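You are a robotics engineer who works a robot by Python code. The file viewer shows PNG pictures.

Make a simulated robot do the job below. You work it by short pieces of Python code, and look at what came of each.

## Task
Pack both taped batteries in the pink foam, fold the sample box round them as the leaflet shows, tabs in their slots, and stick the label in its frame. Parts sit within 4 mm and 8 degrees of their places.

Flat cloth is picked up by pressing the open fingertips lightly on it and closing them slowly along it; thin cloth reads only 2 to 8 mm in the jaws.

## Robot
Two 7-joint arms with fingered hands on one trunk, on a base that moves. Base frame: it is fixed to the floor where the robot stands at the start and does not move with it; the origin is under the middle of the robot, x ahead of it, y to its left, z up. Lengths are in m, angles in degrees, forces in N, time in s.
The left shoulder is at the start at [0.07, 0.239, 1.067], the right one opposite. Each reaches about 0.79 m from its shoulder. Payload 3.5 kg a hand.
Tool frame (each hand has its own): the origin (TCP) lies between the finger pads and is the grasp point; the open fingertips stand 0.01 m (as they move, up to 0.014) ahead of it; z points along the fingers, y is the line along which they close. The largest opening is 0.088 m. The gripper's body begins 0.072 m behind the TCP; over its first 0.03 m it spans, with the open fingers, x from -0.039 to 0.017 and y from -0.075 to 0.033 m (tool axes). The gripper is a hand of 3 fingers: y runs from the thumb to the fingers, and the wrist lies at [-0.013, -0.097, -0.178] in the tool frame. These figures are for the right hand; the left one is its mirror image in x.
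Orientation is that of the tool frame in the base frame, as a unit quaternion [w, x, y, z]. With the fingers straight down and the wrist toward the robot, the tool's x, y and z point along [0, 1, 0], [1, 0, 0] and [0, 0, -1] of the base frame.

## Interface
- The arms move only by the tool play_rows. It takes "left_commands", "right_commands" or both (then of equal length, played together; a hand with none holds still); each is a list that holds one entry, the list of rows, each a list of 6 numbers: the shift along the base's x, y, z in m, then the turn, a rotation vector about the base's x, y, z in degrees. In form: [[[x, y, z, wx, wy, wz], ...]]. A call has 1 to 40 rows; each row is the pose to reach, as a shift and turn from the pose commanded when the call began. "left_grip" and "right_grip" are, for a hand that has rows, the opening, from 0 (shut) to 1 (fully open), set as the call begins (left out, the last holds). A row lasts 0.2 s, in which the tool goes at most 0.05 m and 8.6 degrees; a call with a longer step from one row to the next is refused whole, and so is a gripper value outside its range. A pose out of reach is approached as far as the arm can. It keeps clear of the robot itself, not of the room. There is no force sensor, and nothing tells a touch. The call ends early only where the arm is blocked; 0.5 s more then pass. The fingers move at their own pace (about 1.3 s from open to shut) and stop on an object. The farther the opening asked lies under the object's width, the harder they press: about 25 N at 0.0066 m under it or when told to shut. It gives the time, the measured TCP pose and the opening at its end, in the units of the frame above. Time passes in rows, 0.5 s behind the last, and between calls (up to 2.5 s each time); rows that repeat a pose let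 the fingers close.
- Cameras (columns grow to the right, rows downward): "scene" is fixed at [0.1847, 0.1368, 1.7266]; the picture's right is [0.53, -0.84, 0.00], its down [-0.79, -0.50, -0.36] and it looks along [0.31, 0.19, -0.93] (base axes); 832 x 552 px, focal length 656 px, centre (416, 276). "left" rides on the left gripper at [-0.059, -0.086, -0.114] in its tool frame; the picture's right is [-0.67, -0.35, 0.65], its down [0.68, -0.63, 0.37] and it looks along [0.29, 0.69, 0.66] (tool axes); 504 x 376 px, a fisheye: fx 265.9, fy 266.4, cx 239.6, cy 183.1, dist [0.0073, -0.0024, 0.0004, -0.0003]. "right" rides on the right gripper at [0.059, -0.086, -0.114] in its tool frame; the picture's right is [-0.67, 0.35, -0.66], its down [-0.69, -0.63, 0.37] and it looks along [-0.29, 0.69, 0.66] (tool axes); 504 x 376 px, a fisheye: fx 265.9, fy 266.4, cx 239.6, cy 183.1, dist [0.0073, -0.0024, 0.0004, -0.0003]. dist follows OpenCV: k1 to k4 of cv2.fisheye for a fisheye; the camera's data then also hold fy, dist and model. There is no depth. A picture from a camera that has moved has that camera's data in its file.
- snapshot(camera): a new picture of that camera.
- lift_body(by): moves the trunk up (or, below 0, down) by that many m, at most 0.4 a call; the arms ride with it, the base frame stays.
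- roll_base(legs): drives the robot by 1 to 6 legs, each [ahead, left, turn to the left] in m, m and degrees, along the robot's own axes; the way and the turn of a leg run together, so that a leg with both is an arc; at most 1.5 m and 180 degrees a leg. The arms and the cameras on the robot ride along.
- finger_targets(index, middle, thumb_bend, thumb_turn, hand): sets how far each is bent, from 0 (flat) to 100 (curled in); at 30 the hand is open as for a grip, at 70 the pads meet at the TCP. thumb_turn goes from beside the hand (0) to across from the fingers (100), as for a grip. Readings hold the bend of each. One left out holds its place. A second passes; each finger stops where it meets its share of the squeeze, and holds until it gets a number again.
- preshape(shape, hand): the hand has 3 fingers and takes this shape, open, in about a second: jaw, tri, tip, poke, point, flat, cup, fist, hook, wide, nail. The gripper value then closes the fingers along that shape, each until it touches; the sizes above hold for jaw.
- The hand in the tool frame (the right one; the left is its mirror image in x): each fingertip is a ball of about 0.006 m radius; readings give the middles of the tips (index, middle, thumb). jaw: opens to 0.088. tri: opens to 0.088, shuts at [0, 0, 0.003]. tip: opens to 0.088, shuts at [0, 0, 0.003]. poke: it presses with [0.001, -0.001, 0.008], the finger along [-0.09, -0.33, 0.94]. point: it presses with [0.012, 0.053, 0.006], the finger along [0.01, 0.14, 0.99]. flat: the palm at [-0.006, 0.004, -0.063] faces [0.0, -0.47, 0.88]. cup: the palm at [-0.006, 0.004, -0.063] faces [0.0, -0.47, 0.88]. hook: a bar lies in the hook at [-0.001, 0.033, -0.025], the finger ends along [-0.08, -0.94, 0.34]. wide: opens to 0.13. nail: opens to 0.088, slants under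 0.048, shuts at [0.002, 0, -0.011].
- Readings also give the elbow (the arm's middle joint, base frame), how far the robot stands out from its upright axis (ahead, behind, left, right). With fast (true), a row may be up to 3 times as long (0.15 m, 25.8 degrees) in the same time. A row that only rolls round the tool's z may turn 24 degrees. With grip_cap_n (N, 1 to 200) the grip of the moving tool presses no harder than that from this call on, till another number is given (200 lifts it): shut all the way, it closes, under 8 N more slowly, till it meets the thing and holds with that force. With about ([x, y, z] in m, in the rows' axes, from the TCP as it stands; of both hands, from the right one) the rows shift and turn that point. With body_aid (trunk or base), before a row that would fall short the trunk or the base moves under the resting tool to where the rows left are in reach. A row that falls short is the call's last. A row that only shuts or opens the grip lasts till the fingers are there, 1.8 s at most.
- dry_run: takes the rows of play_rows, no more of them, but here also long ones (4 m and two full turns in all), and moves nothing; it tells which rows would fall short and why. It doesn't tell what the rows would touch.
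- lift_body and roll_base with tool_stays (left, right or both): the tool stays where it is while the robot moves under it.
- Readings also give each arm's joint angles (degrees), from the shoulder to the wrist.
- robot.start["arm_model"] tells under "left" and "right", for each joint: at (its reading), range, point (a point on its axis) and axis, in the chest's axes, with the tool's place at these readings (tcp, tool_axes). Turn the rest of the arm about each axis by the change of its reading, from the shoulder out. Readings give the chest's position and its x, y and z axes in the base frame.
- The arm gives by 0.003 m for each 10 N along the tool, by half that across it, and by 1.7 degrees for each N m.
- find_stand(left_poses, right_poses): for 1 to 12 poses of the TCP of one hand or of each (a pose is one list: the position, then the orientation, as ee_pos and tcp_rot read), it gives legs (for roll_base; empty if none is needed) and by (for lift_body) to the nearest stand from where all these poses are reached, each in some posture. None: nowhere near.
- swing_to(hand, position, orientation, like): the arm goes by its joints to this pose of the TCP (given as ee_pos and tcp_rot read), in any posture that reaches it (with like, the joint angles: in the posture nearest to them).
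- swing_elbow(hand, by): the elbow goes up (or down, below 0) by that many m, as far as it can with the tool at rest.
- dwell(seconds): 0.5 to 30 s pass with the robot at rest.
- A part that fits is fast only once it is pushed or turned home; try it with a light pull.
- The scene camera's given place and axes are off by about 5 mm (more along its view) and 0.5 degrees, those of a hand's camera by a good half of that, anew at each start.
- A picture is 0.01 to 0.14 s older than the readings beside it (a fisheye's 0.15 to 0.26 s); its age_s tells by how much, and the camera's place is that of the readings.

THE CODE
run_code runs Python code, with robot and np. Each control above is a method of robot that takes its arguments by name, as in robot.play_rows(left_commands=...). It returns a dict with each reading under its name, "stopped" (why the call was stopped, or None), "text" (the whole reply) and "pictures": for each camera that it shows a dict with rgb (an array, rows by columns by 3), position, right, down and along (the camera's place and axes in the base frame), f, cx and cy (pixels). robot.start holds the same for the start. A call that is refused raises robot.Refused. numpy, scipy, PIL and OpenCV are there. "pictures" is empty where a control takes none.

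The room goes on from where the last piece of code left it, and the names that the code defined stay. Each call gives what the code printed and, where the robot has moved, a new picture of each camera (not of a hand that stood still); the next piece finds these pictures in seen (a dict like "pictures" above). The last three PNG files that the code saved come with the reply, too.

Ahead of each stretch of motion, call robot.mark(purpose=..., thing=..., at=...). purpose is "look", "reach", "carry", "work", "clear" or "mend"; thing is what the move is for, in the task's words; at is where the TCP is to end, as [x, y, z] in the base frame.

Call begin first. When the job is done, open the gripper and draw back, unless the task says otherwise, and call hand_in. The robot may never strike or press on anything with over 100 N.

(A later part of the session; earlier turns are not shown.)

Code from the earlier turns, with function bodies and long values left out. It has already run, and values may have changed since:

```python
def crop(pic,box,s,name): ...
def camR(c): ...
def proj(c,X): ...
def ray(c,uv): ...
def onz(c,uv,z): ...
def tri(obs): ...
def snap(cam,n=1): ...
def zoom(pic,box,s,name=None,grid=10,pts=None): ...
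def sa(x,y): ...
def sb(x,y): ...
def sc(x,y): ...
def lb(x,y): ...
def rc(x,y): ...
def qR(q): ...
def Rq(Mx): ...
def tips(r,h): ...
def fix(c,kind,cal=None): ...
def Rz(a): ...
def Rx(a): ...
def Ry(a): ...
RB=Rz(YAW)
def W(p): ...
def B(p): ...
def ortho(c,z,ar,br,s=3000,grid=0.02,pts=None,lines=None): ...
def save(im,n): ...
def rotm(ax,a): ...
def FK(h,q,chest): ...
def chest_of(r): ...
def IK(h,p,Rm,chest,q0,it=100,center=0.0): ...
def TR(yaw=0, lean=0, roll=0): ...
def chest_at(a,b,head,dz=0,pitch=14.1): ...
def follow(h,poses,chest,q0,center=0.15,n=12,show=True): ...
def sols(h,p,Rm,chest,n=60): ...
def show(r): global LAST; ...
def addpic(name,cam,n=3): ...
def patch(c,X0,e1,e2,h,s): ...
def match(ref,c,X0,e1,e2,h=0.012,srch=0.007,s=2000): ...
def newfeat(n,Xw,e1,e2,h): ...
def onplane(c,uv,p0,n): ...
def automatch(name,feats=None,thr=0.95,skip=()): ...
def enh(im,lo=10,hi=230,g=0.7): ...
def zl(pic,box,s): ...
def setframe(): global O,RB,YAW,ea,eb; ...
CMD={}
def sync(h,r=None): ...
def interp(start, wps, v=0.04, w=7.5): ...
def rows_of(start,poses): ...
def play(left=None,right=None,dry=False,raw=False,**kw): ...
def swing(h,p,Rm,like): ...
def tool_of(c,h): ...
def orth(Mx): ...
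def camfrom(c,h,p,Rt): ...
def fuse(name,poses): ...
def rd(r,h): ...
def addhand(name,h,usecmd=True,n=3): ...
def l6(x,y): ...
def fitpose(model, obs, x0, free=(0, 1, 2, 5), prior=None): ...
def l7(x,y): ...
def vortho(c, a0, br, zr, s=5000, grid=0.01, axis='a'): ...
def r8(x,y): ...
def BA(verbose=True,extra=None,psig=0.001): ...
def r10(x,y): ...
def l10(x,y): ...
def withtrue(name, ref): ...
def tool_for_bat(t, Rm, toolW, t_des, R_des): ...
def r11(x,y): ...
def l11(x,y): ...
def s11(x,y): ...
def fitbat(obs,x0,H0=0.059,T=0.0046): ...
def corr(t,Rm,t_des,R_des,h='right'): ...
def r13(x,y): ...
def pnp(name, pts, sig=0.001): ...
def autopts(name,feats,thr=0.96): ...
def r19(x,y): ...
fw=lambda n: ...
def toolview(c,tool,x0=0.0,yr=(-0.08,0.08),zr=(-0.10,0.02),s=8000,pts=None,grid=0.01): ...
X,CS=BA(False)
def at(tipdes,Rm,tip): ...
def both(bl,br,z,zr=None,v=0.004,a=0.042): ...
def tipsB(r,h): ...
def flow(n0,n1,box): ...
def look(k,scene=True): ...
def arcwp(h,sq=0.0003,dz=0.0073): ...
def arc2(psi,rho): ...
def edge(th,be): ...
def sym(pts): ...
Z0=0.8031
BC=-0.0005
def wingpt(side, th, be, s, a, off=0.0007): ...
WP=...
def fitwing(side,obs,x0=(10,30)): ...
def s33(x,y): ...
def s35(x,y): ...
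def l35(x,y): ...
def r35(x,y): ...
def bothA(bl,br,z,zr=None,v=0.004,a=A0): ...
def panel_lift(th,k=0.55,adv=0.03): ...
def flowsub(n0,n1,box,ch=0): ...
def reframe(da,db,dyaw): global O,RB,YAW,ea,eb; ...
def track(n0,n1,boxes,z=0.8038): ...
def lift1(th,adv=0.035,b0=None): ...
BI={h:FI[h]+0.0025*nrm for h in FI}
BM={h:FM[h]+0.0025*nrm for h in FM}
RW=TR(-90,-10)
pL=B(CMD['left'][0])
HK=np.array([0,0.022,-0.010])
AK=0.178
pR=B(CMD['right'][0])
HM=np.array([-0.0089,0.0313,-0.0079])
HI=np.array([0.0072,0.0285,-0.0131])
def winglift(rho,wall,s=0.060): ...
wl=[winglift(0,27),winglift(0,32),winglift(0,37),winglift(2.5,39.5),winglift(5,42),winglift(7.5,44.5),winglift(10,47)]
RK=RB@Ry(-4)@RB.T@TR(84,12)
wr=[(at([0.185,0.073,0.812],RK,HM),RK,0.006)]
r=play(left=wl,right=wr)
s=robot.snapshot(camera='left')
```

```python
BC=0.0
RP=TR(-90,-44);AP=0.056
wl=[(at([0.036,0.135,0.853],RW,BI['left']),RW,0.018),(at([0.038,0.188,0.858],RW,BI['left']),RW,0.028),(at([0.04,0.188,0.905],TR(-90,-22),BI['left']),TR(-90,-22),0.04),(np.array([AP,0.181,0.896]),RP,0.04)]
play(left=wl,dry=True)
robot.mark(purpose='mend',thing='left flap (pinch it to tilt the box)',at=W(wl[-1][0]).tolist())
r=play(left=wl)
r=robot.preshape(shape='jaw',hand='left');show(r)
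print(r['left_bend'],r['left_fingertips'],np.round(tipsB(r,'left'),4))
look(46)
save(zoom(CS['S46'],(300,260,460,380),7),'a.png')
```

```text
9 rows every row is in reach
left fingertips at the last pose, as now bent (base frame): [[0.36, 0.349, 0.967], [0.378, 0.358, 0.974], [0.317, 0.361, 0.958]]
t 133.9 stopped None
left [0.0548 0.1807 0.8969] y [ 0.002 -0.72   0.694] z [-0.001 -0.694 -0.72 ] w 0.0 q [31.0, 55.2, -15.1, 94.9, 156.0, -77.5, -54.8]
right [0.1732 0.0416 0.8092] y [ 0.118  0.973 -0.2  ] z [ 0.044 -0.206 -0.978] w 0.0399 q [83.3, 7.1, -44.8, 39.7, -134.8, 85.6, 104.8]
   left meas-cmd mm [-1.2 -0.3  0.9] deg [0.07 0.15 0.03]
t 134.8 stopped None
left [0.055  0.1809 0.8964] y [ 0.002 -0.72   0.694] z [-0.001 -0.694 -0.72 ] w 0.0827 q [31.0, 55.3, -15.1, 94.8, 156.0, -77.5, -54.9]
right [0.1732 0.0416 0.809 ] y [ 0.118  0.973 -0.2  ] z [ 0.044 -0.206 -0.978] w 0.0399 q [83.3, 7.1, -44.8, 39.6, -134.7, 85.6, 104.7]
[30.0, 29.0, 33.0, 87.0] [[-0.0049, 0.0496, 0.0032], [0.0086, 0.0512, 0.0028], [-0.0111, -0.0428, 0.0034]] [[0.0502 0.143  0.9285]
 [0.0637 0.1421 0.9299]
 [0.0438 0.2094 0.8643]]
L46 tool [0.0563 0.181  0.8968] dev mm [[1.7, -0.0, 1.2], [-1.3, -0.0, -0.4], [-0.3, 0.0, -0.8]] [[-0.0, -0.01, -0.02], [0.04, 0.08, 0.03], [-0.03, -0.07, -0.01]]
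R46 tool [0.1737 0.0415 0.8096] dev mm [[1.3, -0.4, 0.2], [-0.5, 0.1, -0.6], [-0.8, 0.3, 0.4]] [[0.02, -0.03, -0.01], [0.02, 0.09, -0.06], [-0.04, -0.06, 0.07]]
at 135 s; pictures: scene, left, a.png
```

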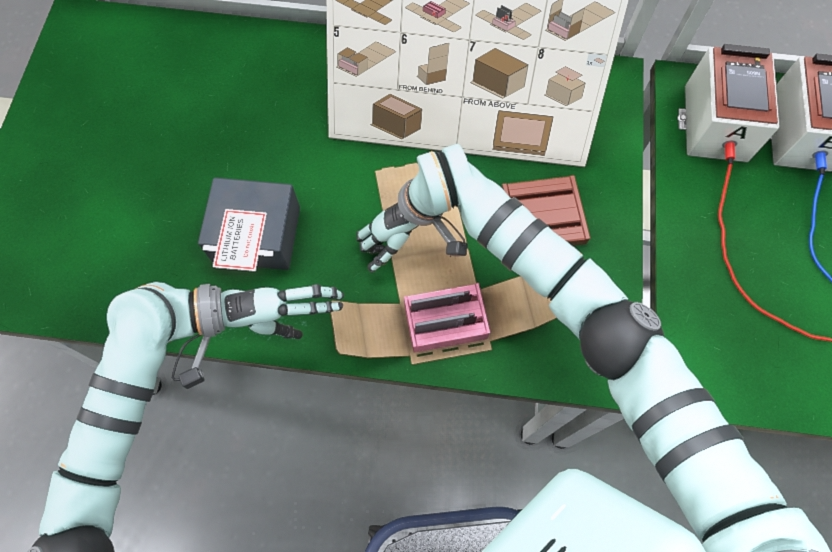

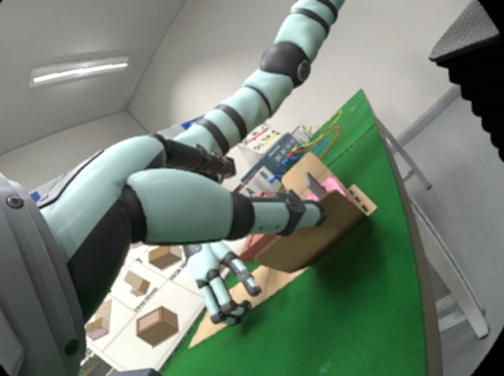

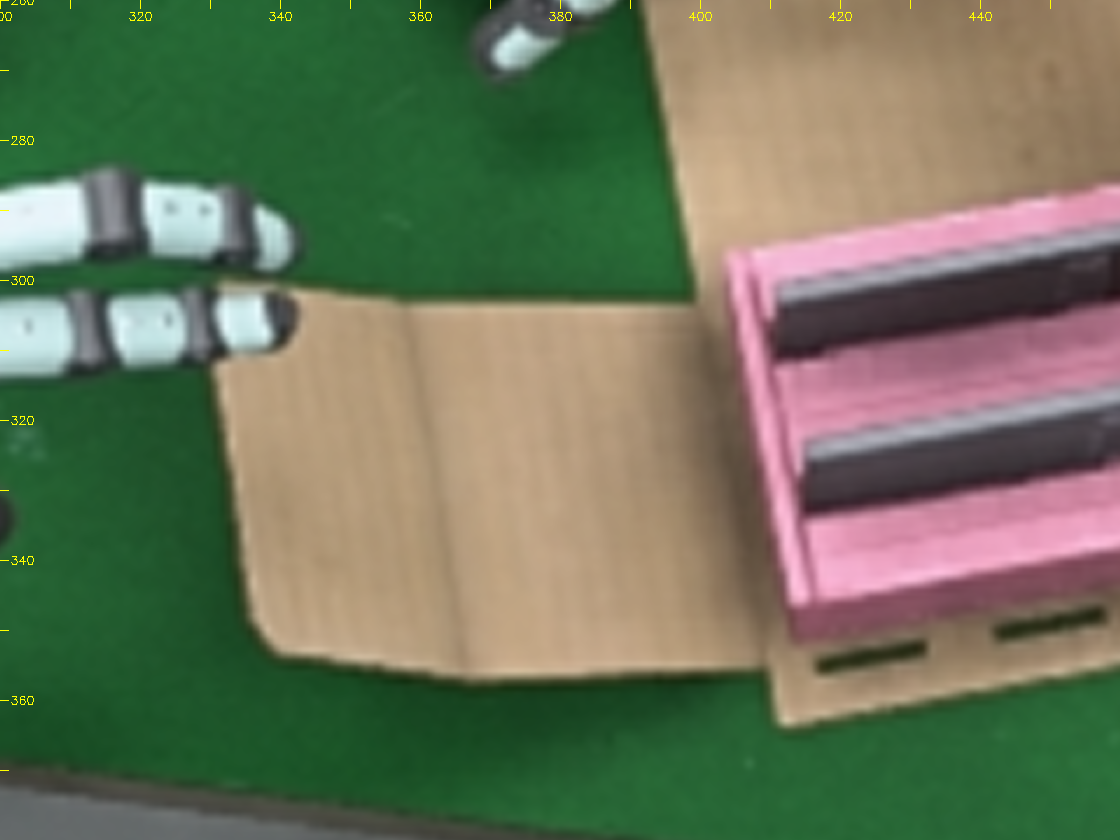

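```python
S=CS['S46'];L=CS['L46']
x=fitwing(1,[(S,'cF',(366.9,357.3)),(S,'cB',(358.0,302.8)),(S,'e1F',(339.0,353.5)),(S,'e2F',(335.5,349.0))],(28,17))
P=np.array([wingpt(1,x[0],x[1],*WP[n]) for n in WP])
save(zoom(L,(220,140,390,290),6,pts=proj(L,W(P))),'a.png')
```

```text
side 1 wall 29.6 flap 17.0 res [ 0.  -0.1  0.2  0.3  0.1  0.1  0.   0.2] edge [0.042  0.1584 0.8788]
at 135 s; pictures: a.png
```

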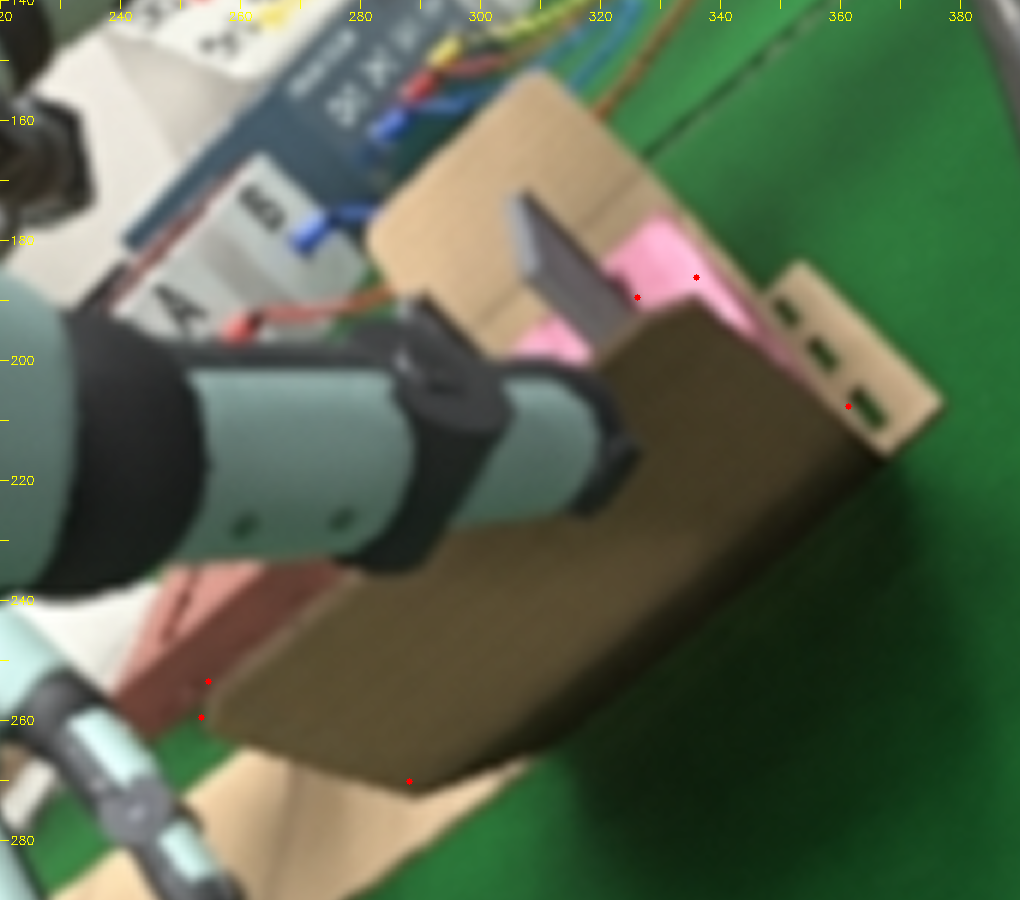

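```python
def pinch(rho,tw,tf,dz=0.0):
    r_,w_,f_=np.radians([rho,tw,tf])
    b=-0.0593+0.1178*np.cos(r_)+0.0705*np.cos(w_)+0.021*np.cos(f_);z=0.8031+0.1178*np.sin(r_)+0.0705*np.sin(w_)+0.021*np.sin(f_)
    return (np.array([AP,b,z+dz]),TR(-90,tf-90))
p0=pinch(0,29.0,46.0)
path=[pinch(0,29+49*t,46+44*t) for t in np.arange(1,8)/7]+[pinch(x,78,90) for x in(2.5,5.5,8.5,11)]
play(left=[p0]+path,dry=True)
robot.mark(purpose='reach',thing='left flap',at=W(p0[0]).tolist())
r=play(left=[(p0[0],p0[1],0.023),p0,p0,p0,p0],left_grip=0.0,grip_cap_n=9)
print(r['left_bend'],r['left_fingertips'],np.round(tipsB(r,'left'),4))
```

```text
13 rows every row is in reach
left fingertips at the last pose, as now bent (base frame): [[0.441, 0.268, 0.913], [0.453, 0.276, 0.913], [0.375, 0.332, 0.913]]
t 136.7 stopped None
left [0.0551 0.1368 0.8526] y [ 0.002 -0.72   0.694] z [-0.001 -0.694 -0.72 ] w 0.0538 q [30.6, 45.2, -16.3, 93.2, 145.5, -76.2, -55.2]
right [0.1732 0.0416 0.809 ] y [ 0.118  0.973 -0.2  ] z [ 0.044 -0.206 -0.978] w 0.0399 q [83.3, 7.1, -44.8, 39.6, -134.7, 85.6, 104.8]
   left meas-cmd mm [-0.9  2.   0.2] deg [0.07 0.15 0.03]
[32.0, 54.0, 47.0, 100.0] [[-0.0048, 0.0469, 0.0027], [0.0092, 0.0239, 0.0031], [-0.0005, -0.0289, 0.0028]] [[0.0504 0.1011 0.8832]
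 [0.0644 0.1174 0.8669]
 [0.0545 0.1556 0.8305]]
at 137 s; pictures: scene, left
```

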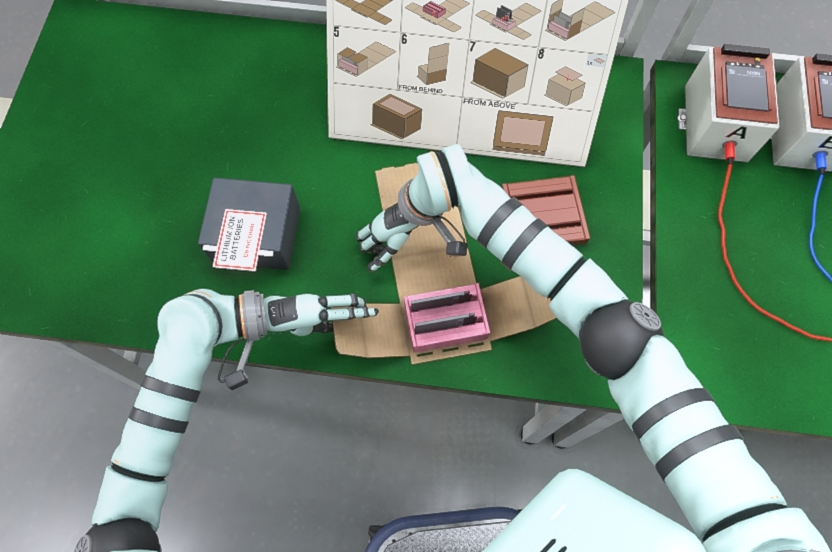

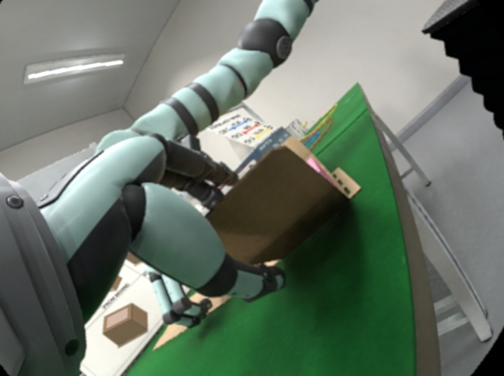

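```python
r=play(left=[p0],left_grip=0.0,grip_cap_n=10)
print(r['left_bend'],r['left_fingertips'],np.round(tipsB(r,'left'),4))
```

```text
t 139.2 stopped None
left [0.0552 0.1366 0.8526] y [ 0.002 -0.72   0.694] z [-0.001 -0.694 -0.72 ] w 0.0242 q [30.6, 45.1, -16.3, 93.2, 145.5, -76.2, -55.2]
right [0.1732 0.0415 0.809 ] y [ 0.118  0.973 -0.2  ] z [ 0.044 -0.206 -0.978] w 0.0399 q [83.3, 7.1, -44.8, 39.6, -134.7, 85.6, 104.8]
   left meas-cmd mm [-0.8  1.8  0.2] deg [0.07 0.15 0.03]
[39.0, 71.0, 65.0, 100.0] [[-0.0052, 0.0379, 0.0051], [0.0092, 0.003, 0.004], [-0.0005, -0.008, 0.0007]] [[0.0501 0.1057 0.8752]
 [0.0644 0.1316 0.8518]
 [0.0547 0.1418 0.8465]]
at 139 s; pictures: scene, left
```

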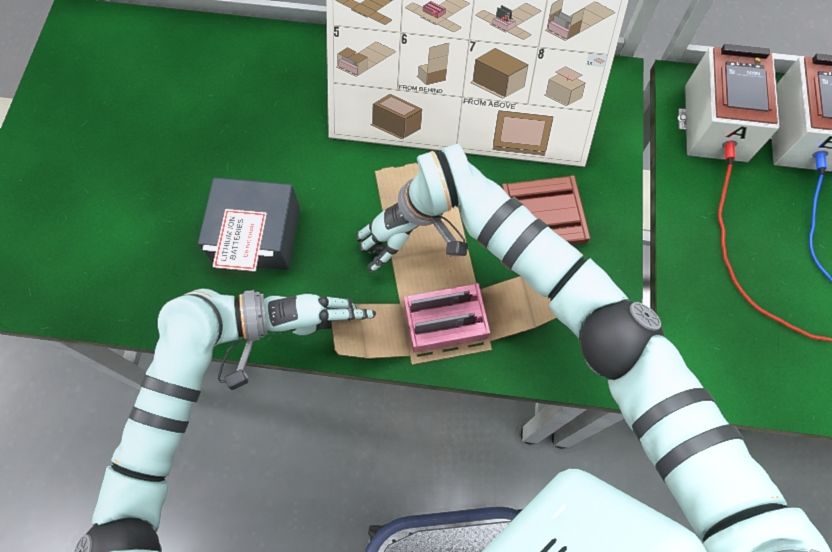

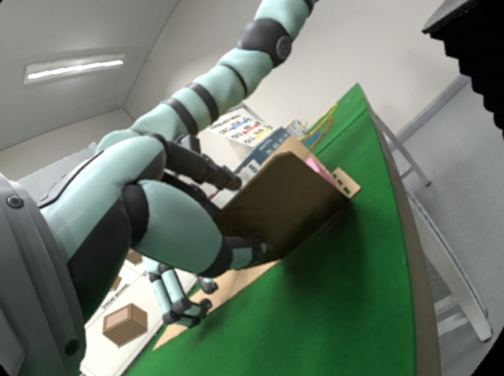

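```python
robot.mark(purpose='work',thing='left wing (tilt the box so the long panel comes off the mat)',at=W(path[-1][0]).tolist())
r=play(left=path,left_grip=0.0,grip_cap_n=15)
print(r['left_bend'],r['left_fingertips'],np.round(tipsB(r,'left'),4))
look(47)
save(vortho(CS['R47'],0.057,(0.04,0.32),(0.79,0.90),s=5000,grid=0.01,axis='b'),'a.png')
save(zoom(CS['S47'],(310,150,580,380),4),'b.png')
```

```text
t 141.8 stopped None
left [0.0568 0.0707 0.9155] y [-0.003 -1.     0.001] z [-0.003 -0.001 -1.   ] w 0.0215 q [70.0, 53.3, -46.1, 105.0, 118.5, -82.7, -2.0]
right [0.1732 0.0416 0.8091] y [ 0.118  0.973 -0.2  ] z [ 0.044 -0.206 -0.978] w 0.0399 q [83.3, 7.1, -44.8, 39.7, -134.8, 85.6, 104.9]
   left meas-cmd mm [ 0.8 -0.3 -0. ] deg [-0.07  0.15 -0.18]
[44.0, 71.0, 65.0, 100.0] [[-0.0059, 0.0318, 0.0066], [0.0103, 0.0039, 0.0037], [-0.0011, -0.0062, 0.0015]] [[0.0508 0.0389 0.909 ]
 [0.0671 0.0667 0.9118]
 [0.0557 0.0769 0.914 ]]
L47 tool [0.0569 0.071  0.9165] dev mm [[1.1, 0.3, 1.9], [-0.1, -0.3, -1.0], [-0.9, 0.0, -0.9]] [[-0.1, -0.06, -0.19], [0.02, 0.1, 0.0], [0.08, -0.04, 0.18]]
R47 tool [0.1737 0.0415 0.8096] dev mm [[1.3, -0.5, 0.2], [-0.5, 0.1, -0.5], [-0.8, 0.3, 0.3]] [[0.01, -0.04, -0.01], [0.02, 0.09, -0.06], [-0.03, -0.05, 0.07]]
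at 142 s; pictures: scene, left, a.png, b.png
```

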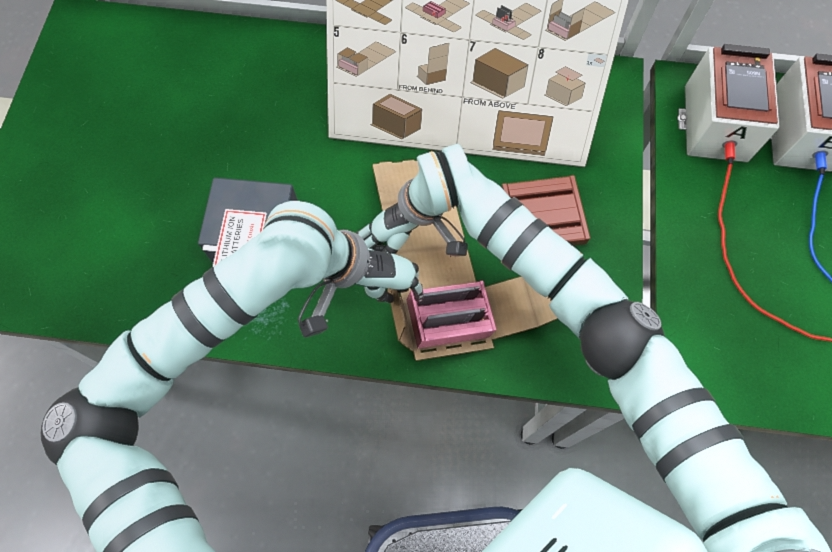

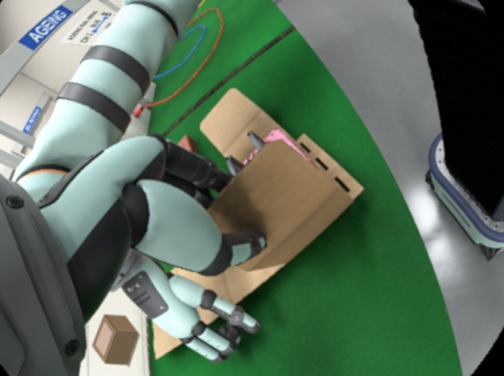

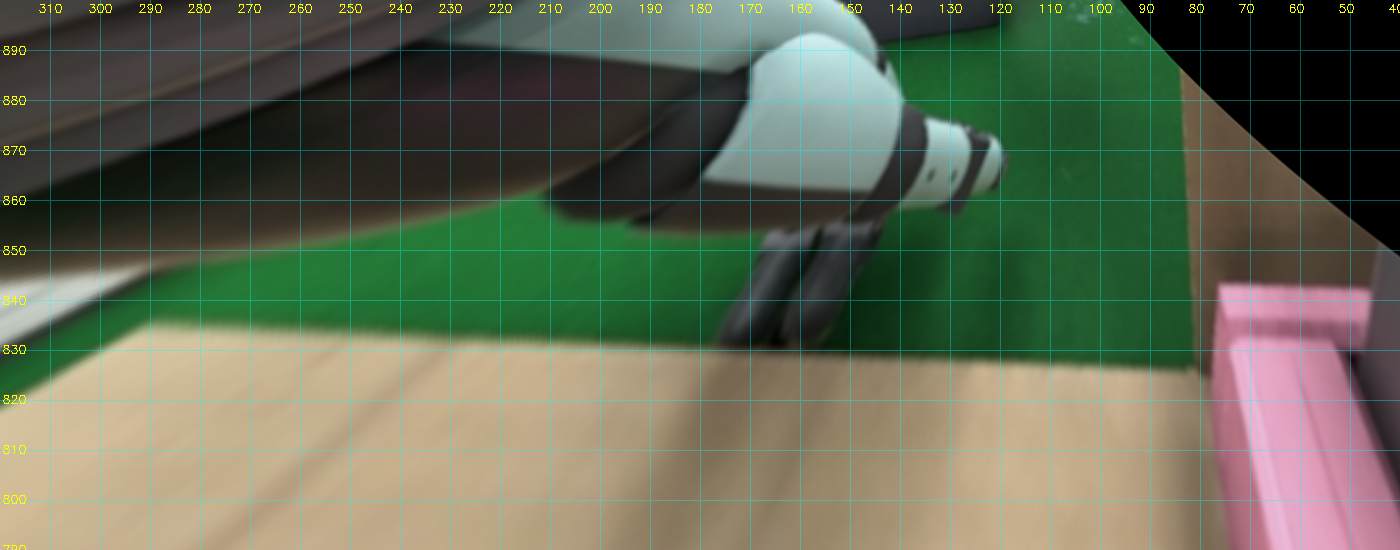

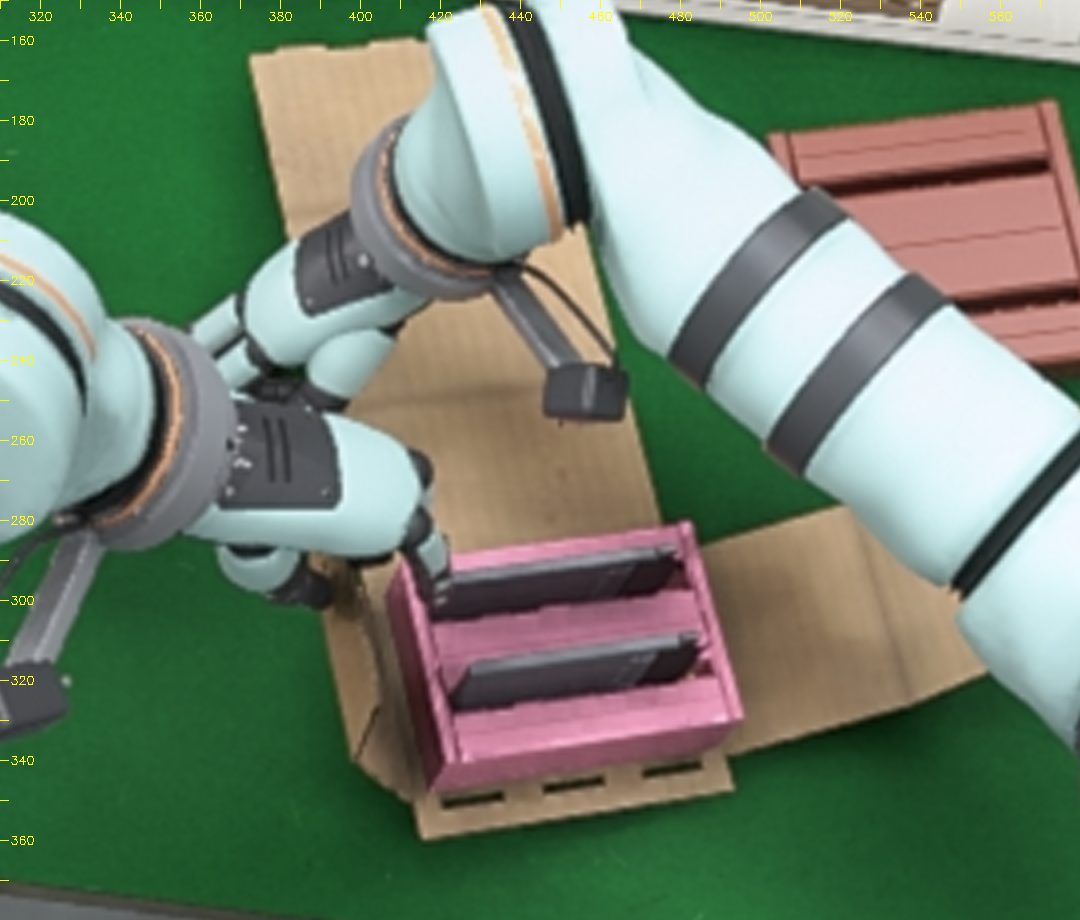

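```python
pR=B(CMD['right'][0]);pL=B(CMD['left'][0])
wr=[(pR+[0,-0.008,-0.0015],None),(pR+[0,-0.017,-0.0015],None),(pR+[0,-0.025,-0.001],None),(pR+[0,-0.025,0.001],None),(pR+[0,-0.025,0.002],None),(pR+[0,-0.025,0.003],None),(pR+[0,-0.027,0.003],None),(pR+[0,-0.029,0.003],None)]
wl=[(pL,None)]*4+[pinch(x,78,90) for x in(8.5,5.5,2.5,0)]+[pinch(0,78,90,-0.0015)]
robot.mark(purpose='reach',thing='long panel (back wall) of the sample box',at=W(wr[-1][0]).tolist())
r=play(left=wl,right=wr)
for h in('left','right'): print(h,r[h+'_bend'],r[h+'_fingertips'],np.round(tipsB(r,h),4))
look(48)
save(vortho(CS['R48'],0.060,(0.04,0.32),(0.79,0.90),s=5000,grid=0.01,axis='b'),'a.png')
save(zoom(CS['S48'],(310,150,580,380),4),'b.png')
for nm,bx in dict(slotL=(408,348,440,366),slotR=(462,340,495,358)).items(): print(nm,flowsub('S46','S48',bx))
```

```text
t 143.9 stopped None
left [0.0546 0.0732 0.893 ] y [-0.003 -1.     0.   ] z [ 0.  0. -1.] w 0.0215 q [67.1, 52.7, -46.5, 104.8, 115.8, -81.0, -4.2]
right [0.1725 0.0113 0.8121] y [ 0.118  0.972 -0.201] z [ 0.043 -0.208 -0.977] w 0.0399 q [80.5, 12.6, -45.4, 47.4, -134.6, 87.9, 105.3]
   left meas-cmd mm [-1.4  0.   1.4] deg [ 0.    0.   -0.18]
   right meas-cmd mm [-0.4 -1.6 -0.8] deg [-0.05  0.19 -0.13]
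left [44.0, 71.0, 65.0, 100.0] [[-0.0059, 0.0318, 0.0066], [0.0087, 0.0027, 0.0037], [-0.001, -0.0078, 0.0022]] [[0.0486 0.0414 0.8864]
 [0.0633 0.0705 0.8893]
 [0.0536 0.081  0.8908]]
right [60.0, 52.0, 75.0, 14.0] [[0.0063, 0.0258, -0.0138], [-0.0096, 0.0307, -0.0083], [0.0423, 0.0412, -0.0354]] [[0.1687 0.0399 0.82  ]
 [0.1853 0.0418 0.8147]
 [0.1339 0.0632 0.8356]]
L48 tool [0.0561 0.073  0.8929] dev mm [[1.5, -0.3, 1.2], [-1.4, 0.2, 0.1], [-0.1, 0.1, -1.3]] [[-0.17, 0.09, -0.11], [0.08, -0.05, -0.03], [0.08, -0.05, 0.15]]
R48 tool [0.1729 0.0121 0.8126] dev mm [[0.3, 0.2, 0.2], [-0.3, -0.9, -0.5], [0.0, 0.7, 0.3]] [[0.0, -0.04, -0.01], [-0.03, 0.12, -0.06], [0.02, -0.08, 0.07]]
slotL (np.float32(3.2743835), np.float32(-3.9004517), 0.9548231704901117)
slotR (np.float32(3.246582), np.float32(-3.510559), 0.982380926567335)
at 144 s; pictures: scene, right, left, a.png, b.png
```

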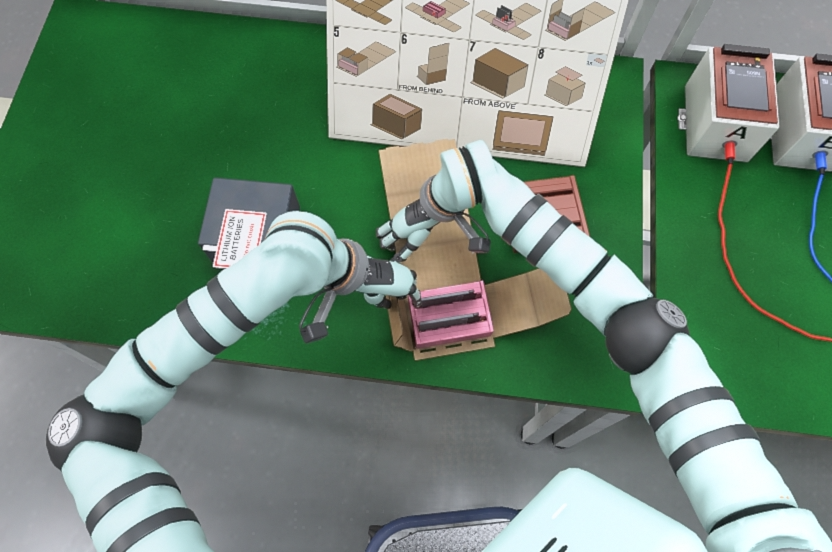

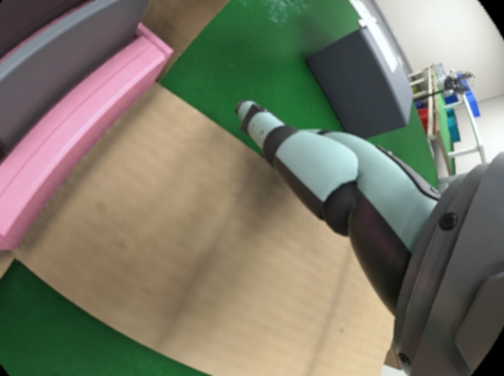

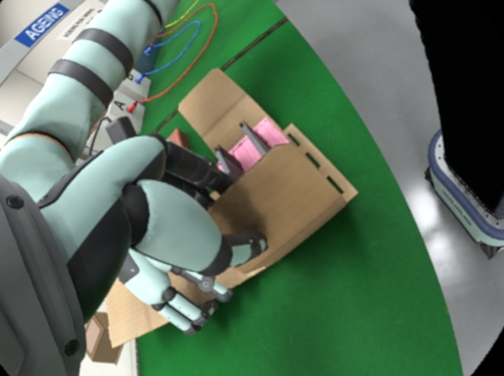

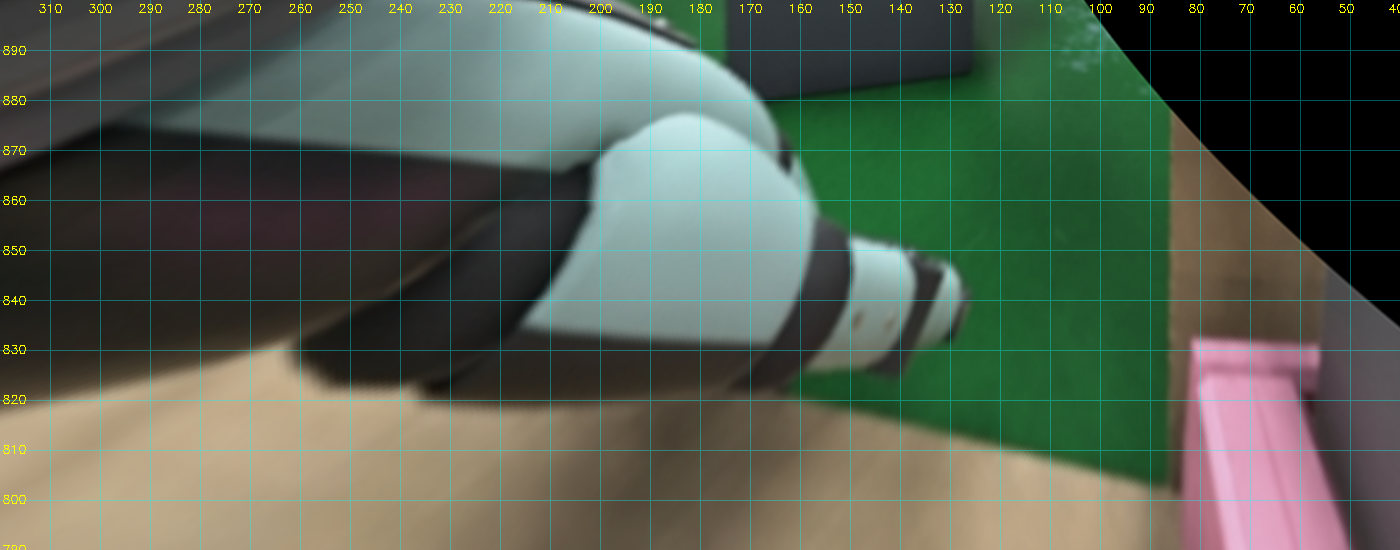

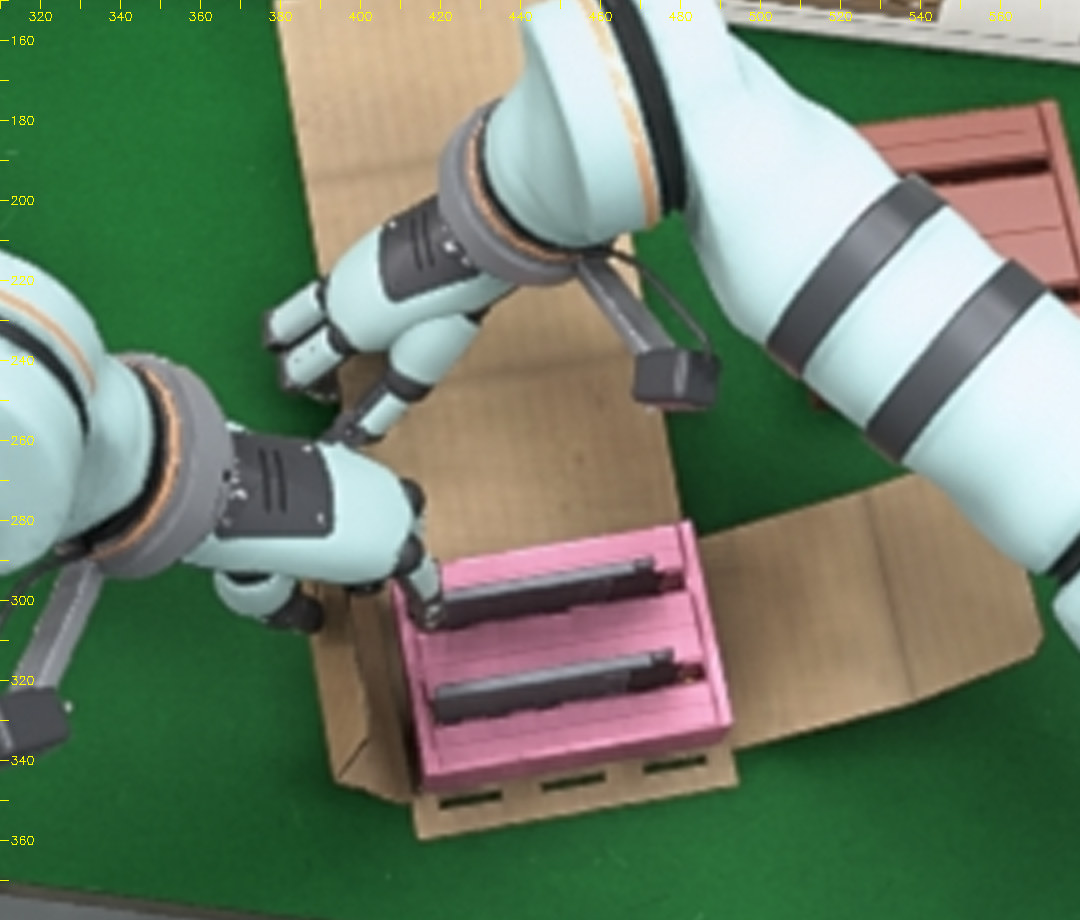

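```python
t,dy=track('S46','S48',[(408,348,440,366),(462,340,495,358)]);print(t,dy)
reframe(t[0],t[1],dy)
p_i=B(CMD['right'][0])+RB.T@CMD['right'][1]@HI;R_i=CMD['right'][1];print(p_i)
def hookarc(d,k=0.25,db=0.0):
    v=p_i-np.array([0.084,0,0.803]);q=np.array([0.084,0,0.803])+Ry(-d)@v+[0,db,0]
    Rm=RB@Ry(-k*d)@RB.T@R_i
    return (at(q,Rm,HI),Rm)
wr=[hookarc(d,db=-min(d,10)*0.0003) for d in(3,8,14,20,26,32,37,40)]
play(right=wr,dry=True)
robot.mark(purpose='work',thing='back wall of the sample box (break in its crease)',at=W(wr[-1][0]).tolist())
r=play(right=wr)
for h in('left','right'): print(h,r[h+'_bend'],r[h+'_fingertips'],np.round(tipsB(r,h),4))
look(49)
save(vortho(CS['L49'],0.0593,(-0.02,0.30),(0.79,1.0),s=4000,grid=0.01,axis='b'),'a.png')
save(zoom(CS['S49'],(310,130,580,380),4),'b.png')
for nm,bx in dict(slotL=(411,344,443,362),slotR=(465,336,498,354)).items(): print(nm,flowsub('S48','S49',bx))
```

```text
[ 0.0046 -0.0058] -0.38891453528505743
[0.1636 0.0509 0.8195]
8 rows every row is in reach
right fingertips at the last pose, as now bent (base frame): [[0.495, 0.34, 0.867], [0.507, 0.353, 0.864], [0.455, 0.332, 0.877]]
t 146.6 stopped None
left [0.0493 0.0795 0.8927] y [ 0.001 -1.     0.003] z [-0.003 -0.003 -1.   ] w 0.0206 q [67.1, 52.6, -46.5, 104.8, 115.7, -81.0, -4.2]
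right [0.141  0.0163 0.86  ] y [ 0.144  0.973 -0.178] z [ 0.212 -0.206 -0.955] w 0.0399 q [75.9, 22.2, -46.5, 75.8, -142.5, 89.1, 119.8]
   right meas-cmd mm [ 1.  -0.4 -1.1] deg [ 0.03  0.27 -0.12]
left [44.0, 71.0, 68.0, 100.0] [[-0.0059, 0.0318, 0.0066], [0.0104, 0.0021, 0.0035], [-0.0013, -0.0079, 0.0018]] [[0.0434 0.0477 0.8862]
 [0.0597 0.0774 0.8892]
 [0.048  0.0874 0.8909]]
right [60.0, 52.0, 75.0, 14.0] [[0.007, 0.0283, -0.0141], [-0.0096, 0.0307, -0.0083], [0.0423, 0.0412, -0.0354]] [[0.1354 0.0475 0.8668]
 [0.153  0.047  0.8647]
 [0.0986 0.068  0.8765]]
L49 tool [0.0511 0.0794 0.8928] dev mm [[2.0, -0.1, 1.3], [-1.8, 0.2, -0.1], [-0.2, -0.1, -1.2]] [[-0.07, -0.03, -0.13], [-0.05, 0.11, -0.1], [0.12, -0.08, 0.23]]
R49 tool [0.1408 0.0165 0.8603] dev mm [[0.5, -0.1, -0.5], [0.3, -0.2, -0.3], [-0.7, 0.3, 0.8]] [[0.18, 0.12, -0.02], [-0.08, 0.08, -0.05], [-0.11, -0.2, 0.07]]
slotL (np.float32(1.9292908), np.float32(0.29309082), 0.9935911233968605)
slotR (np.float32(1.8034058), np.float32(0.4753723), 0.9910594974475384)
at 147 s; pictures: scene, right, a.png, b.png
```

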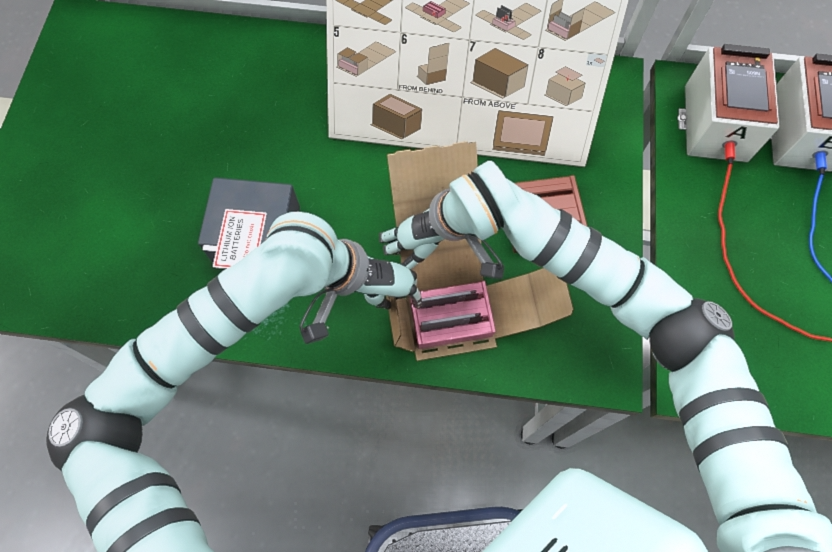

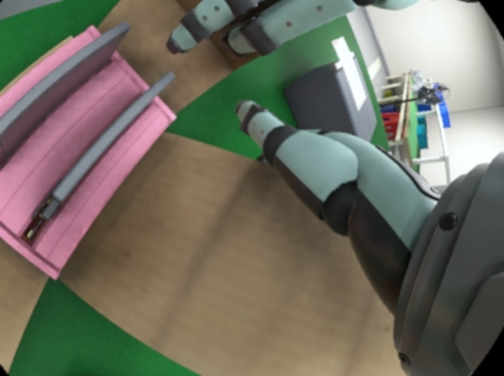

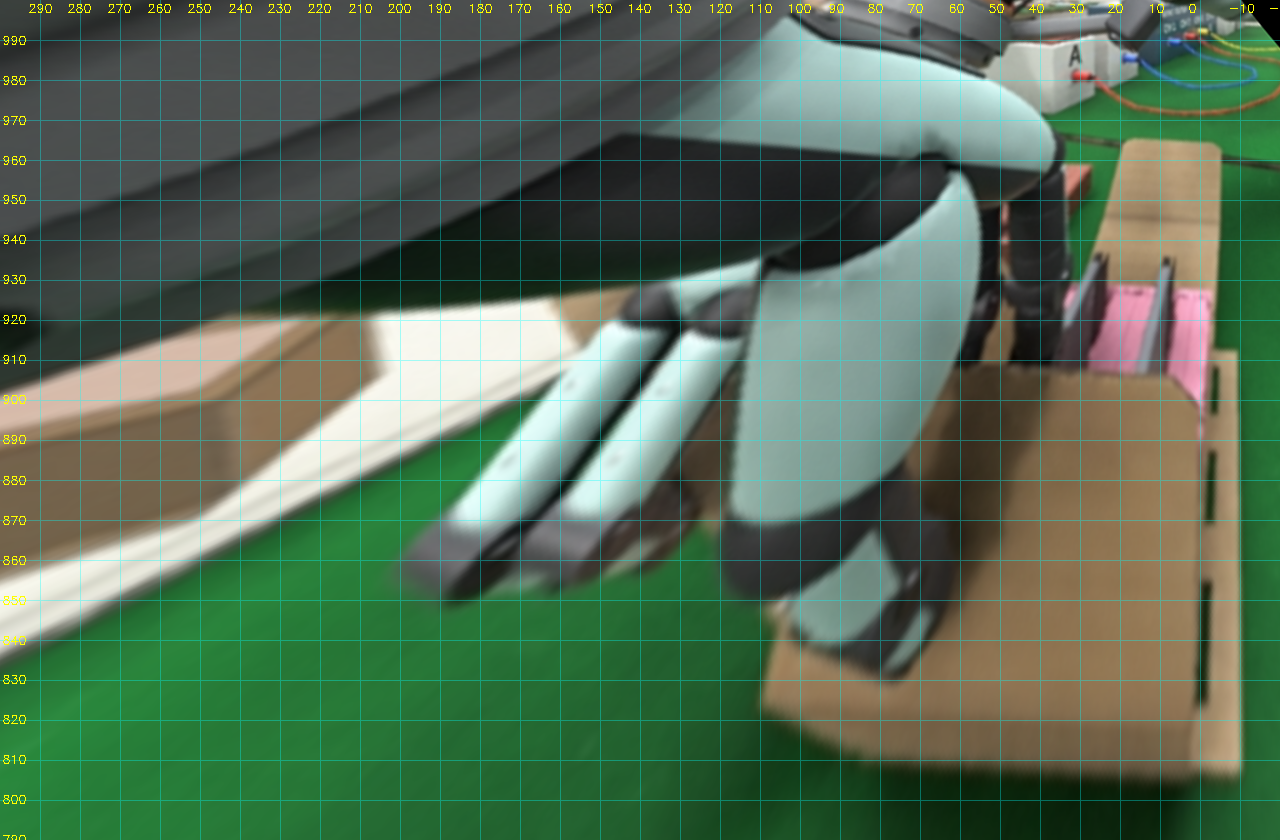

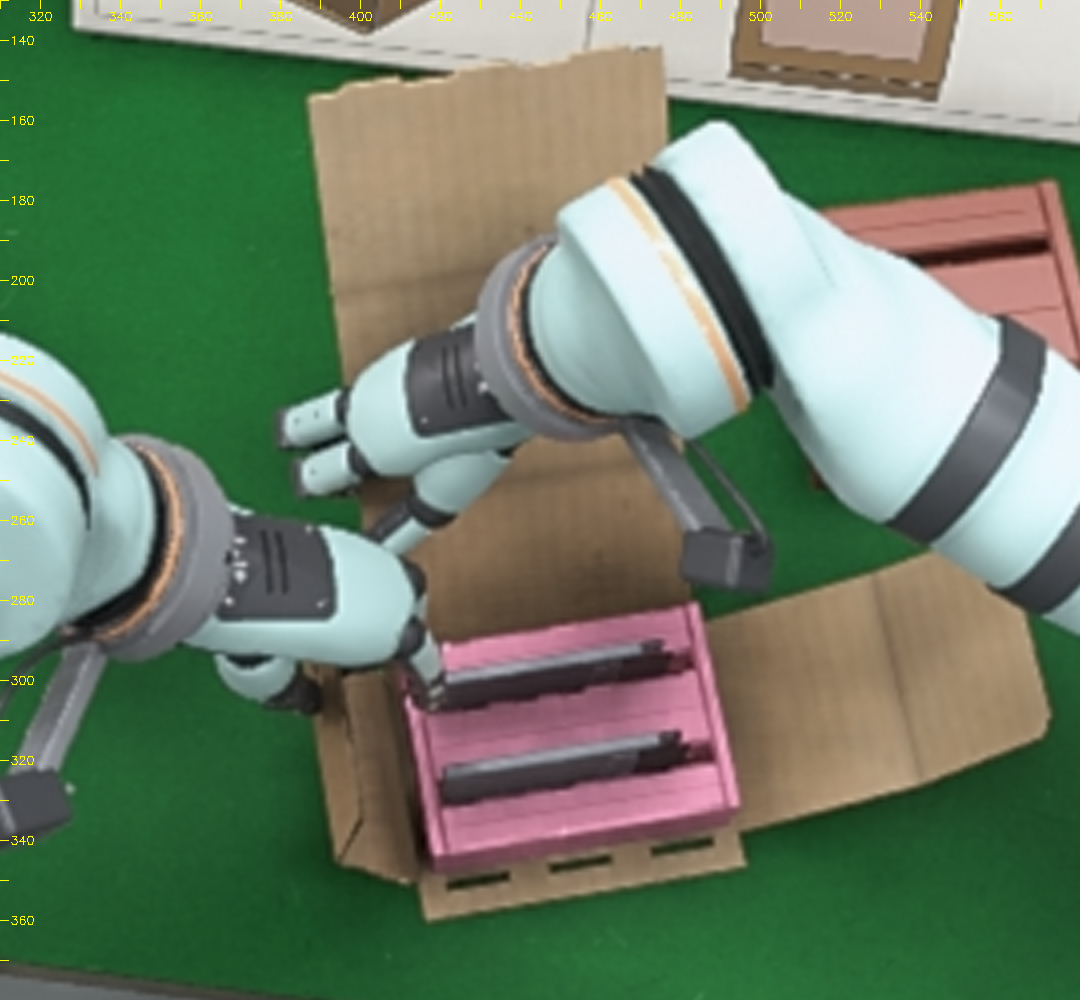

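```python
t,dy=track('S48','S49',[(411,344,443,362),(465,336,498,354)]);print(t,dy)
arc=[hookarc(d,db=-0.003) for d in(33,25,17,10,5)]
arc=[(W(p),Rm) for p,Rm in arc]
reframe(t[0],t[1],dy)
arc=[(B(p),Rm) for p,Rm in arc]
pe=arc[-1][0]
RWr=TR(95,-10)
pre=at([0.070,-0.192,0.868],RWr,BM['right'])
wr=arc+[(pe+[0.002,0.027,0.0],None,0.014),(pe+[0.002,0.027,0.035],None,0.035),(np.array([0.16,0.02,0.895]),TR(86,8),0.04),(np.array([0.125,-0.17,0.905]),TR(92,-3),0.048),(np.array([0.095,-0.265,0.885]),RWr,0.048),(pre,RWr,0.04)]
print(pe,pre)
play(right=wr,dry=True)
pL=B(CMD['left'][0])
robot.mark(purpose='reach',thing='right side wall of the sample box',at=W(pre).tolist())
r=play(right=wr,left=[(pL+[0,0,0.0015],None)])
r=robot.preshape(shape='flat',hand='right');show(r)
for h in('left','right'): print(h,r[h+'_bend'],r[h+'_fingertips'],np.round(tipsB(r,h),4))
look(50)
save(zoom(CS['S50'],(350,120,620,380),4),'b.png')
for nm,bx in dict(slotL=(413,344,445,362),slotR=(467,336,500,354)).items(): print(nm,flowsub('S49','S50',bx))
```

```text
[-0.001  -0.0026] -0.17551081987302544
[0.1676 0.0199 0.8199] [ 0.0687 -0.2768  0.8374]
20 rows every row is in reach
right fingertips at the last pose, as now bent (base frame): [[0.641, 0.065, 0.855], [0.649, 0.08, 0.85], [0.612, 0.047, 0.878]]
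t 151.8 stopped None
left [0.0509 0.0825 0.8927] y [ 0.007 -1.     0.004] z [-0.001 -0.004 -1.   ] w 0.0182 q [67.1, 52.3, -46.5, 103.9, 115.9, -81.1, -4.7]
right [ 0.0685 -0.2797  0.8514] y [-0.089  0.979  0.182] z [-0.011  0.182 -0.983] w 0.0399 q [53.9, 57.0, -30.0, 71.6, -101.6, 108.2, 62.9]
   left meas-cmd mm [-0.8  0.5 -0.4] deg [-0.21  0.08 -0.18]
   right meas-cmd mm [-0.2 -3.  14. ] deg [ 0.52 -0.28  0.11]
t 152.7 stopped None
left [0.0508 0.0826 0.8931] y [ 0.007 -1.     0.004] z [-0.001 -0.004 -1.   ] w 0.0169 q [67.1, 52.4, -46.5, 104.0, 115.9, -81.1, -4.6]
right [ 0.0682 -0.2796  0.8515] y [-0.089  0.979  0.182] z [-0.011  0.182 -0.983] w 0.0806 q [54.0, 57.0, -30.0, 71.6, -101.6, 108.2, 62.8]
left [43.0, 74.0, 77.0, 100.0] [[-0.004, 0.0328, 0.0059], [0.0091, -0.0027, -0.0002], [-0.0031, 0.013, -0.0052]] [[0.047  0.0497 0.8873]
 [0.0599 0.0853 0.8933]
 [0.0478 0.0696 0.8984]]
right [2.0, 4.0, 33.0, 5.0] [[0.0097, 0.0801, -0.0192], [-0.0088, 0.0852, -0.0123], [0.035, 0.0468, -0.0392]] [[ 0.0516 -0.2055  0.8849]
 [ 0.0695 -0.1976  0.8792]
 [ 0.0296 -0.244   0.8984]]
L50 tool [0.0511 0.0823 0.894 ] dev mm [[-0.2, -0.0, 1.8], [-0.4, 0.3, -0.9], [0.6, -0.3, -0.9]] [[-0.06, -0.03, -0.07], [-0.08, 0.05, -0.06], [0.14, -0.03, 0.12]]
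R50 tool [ 0.0682 -0.2783  0.8473] dev mm [[-0.5, -0.3, 5.7], [-0.0, -1.3, 4.2], [0.5, 1.6, -9.9]] [[0.29, -0.12, 0.06], [0.12, -0.08, 0.03], [-0.4, 0.2, -0.09]]
slotL (np.float32(11.077728), np.float32(-3.6981812), 0.3353542893108343)
slotR (np.float32(1.0593262), np.float32(-15.190521), 0.37666694758640784)
at 153 s; pictures: scene, right, left, b.png
```

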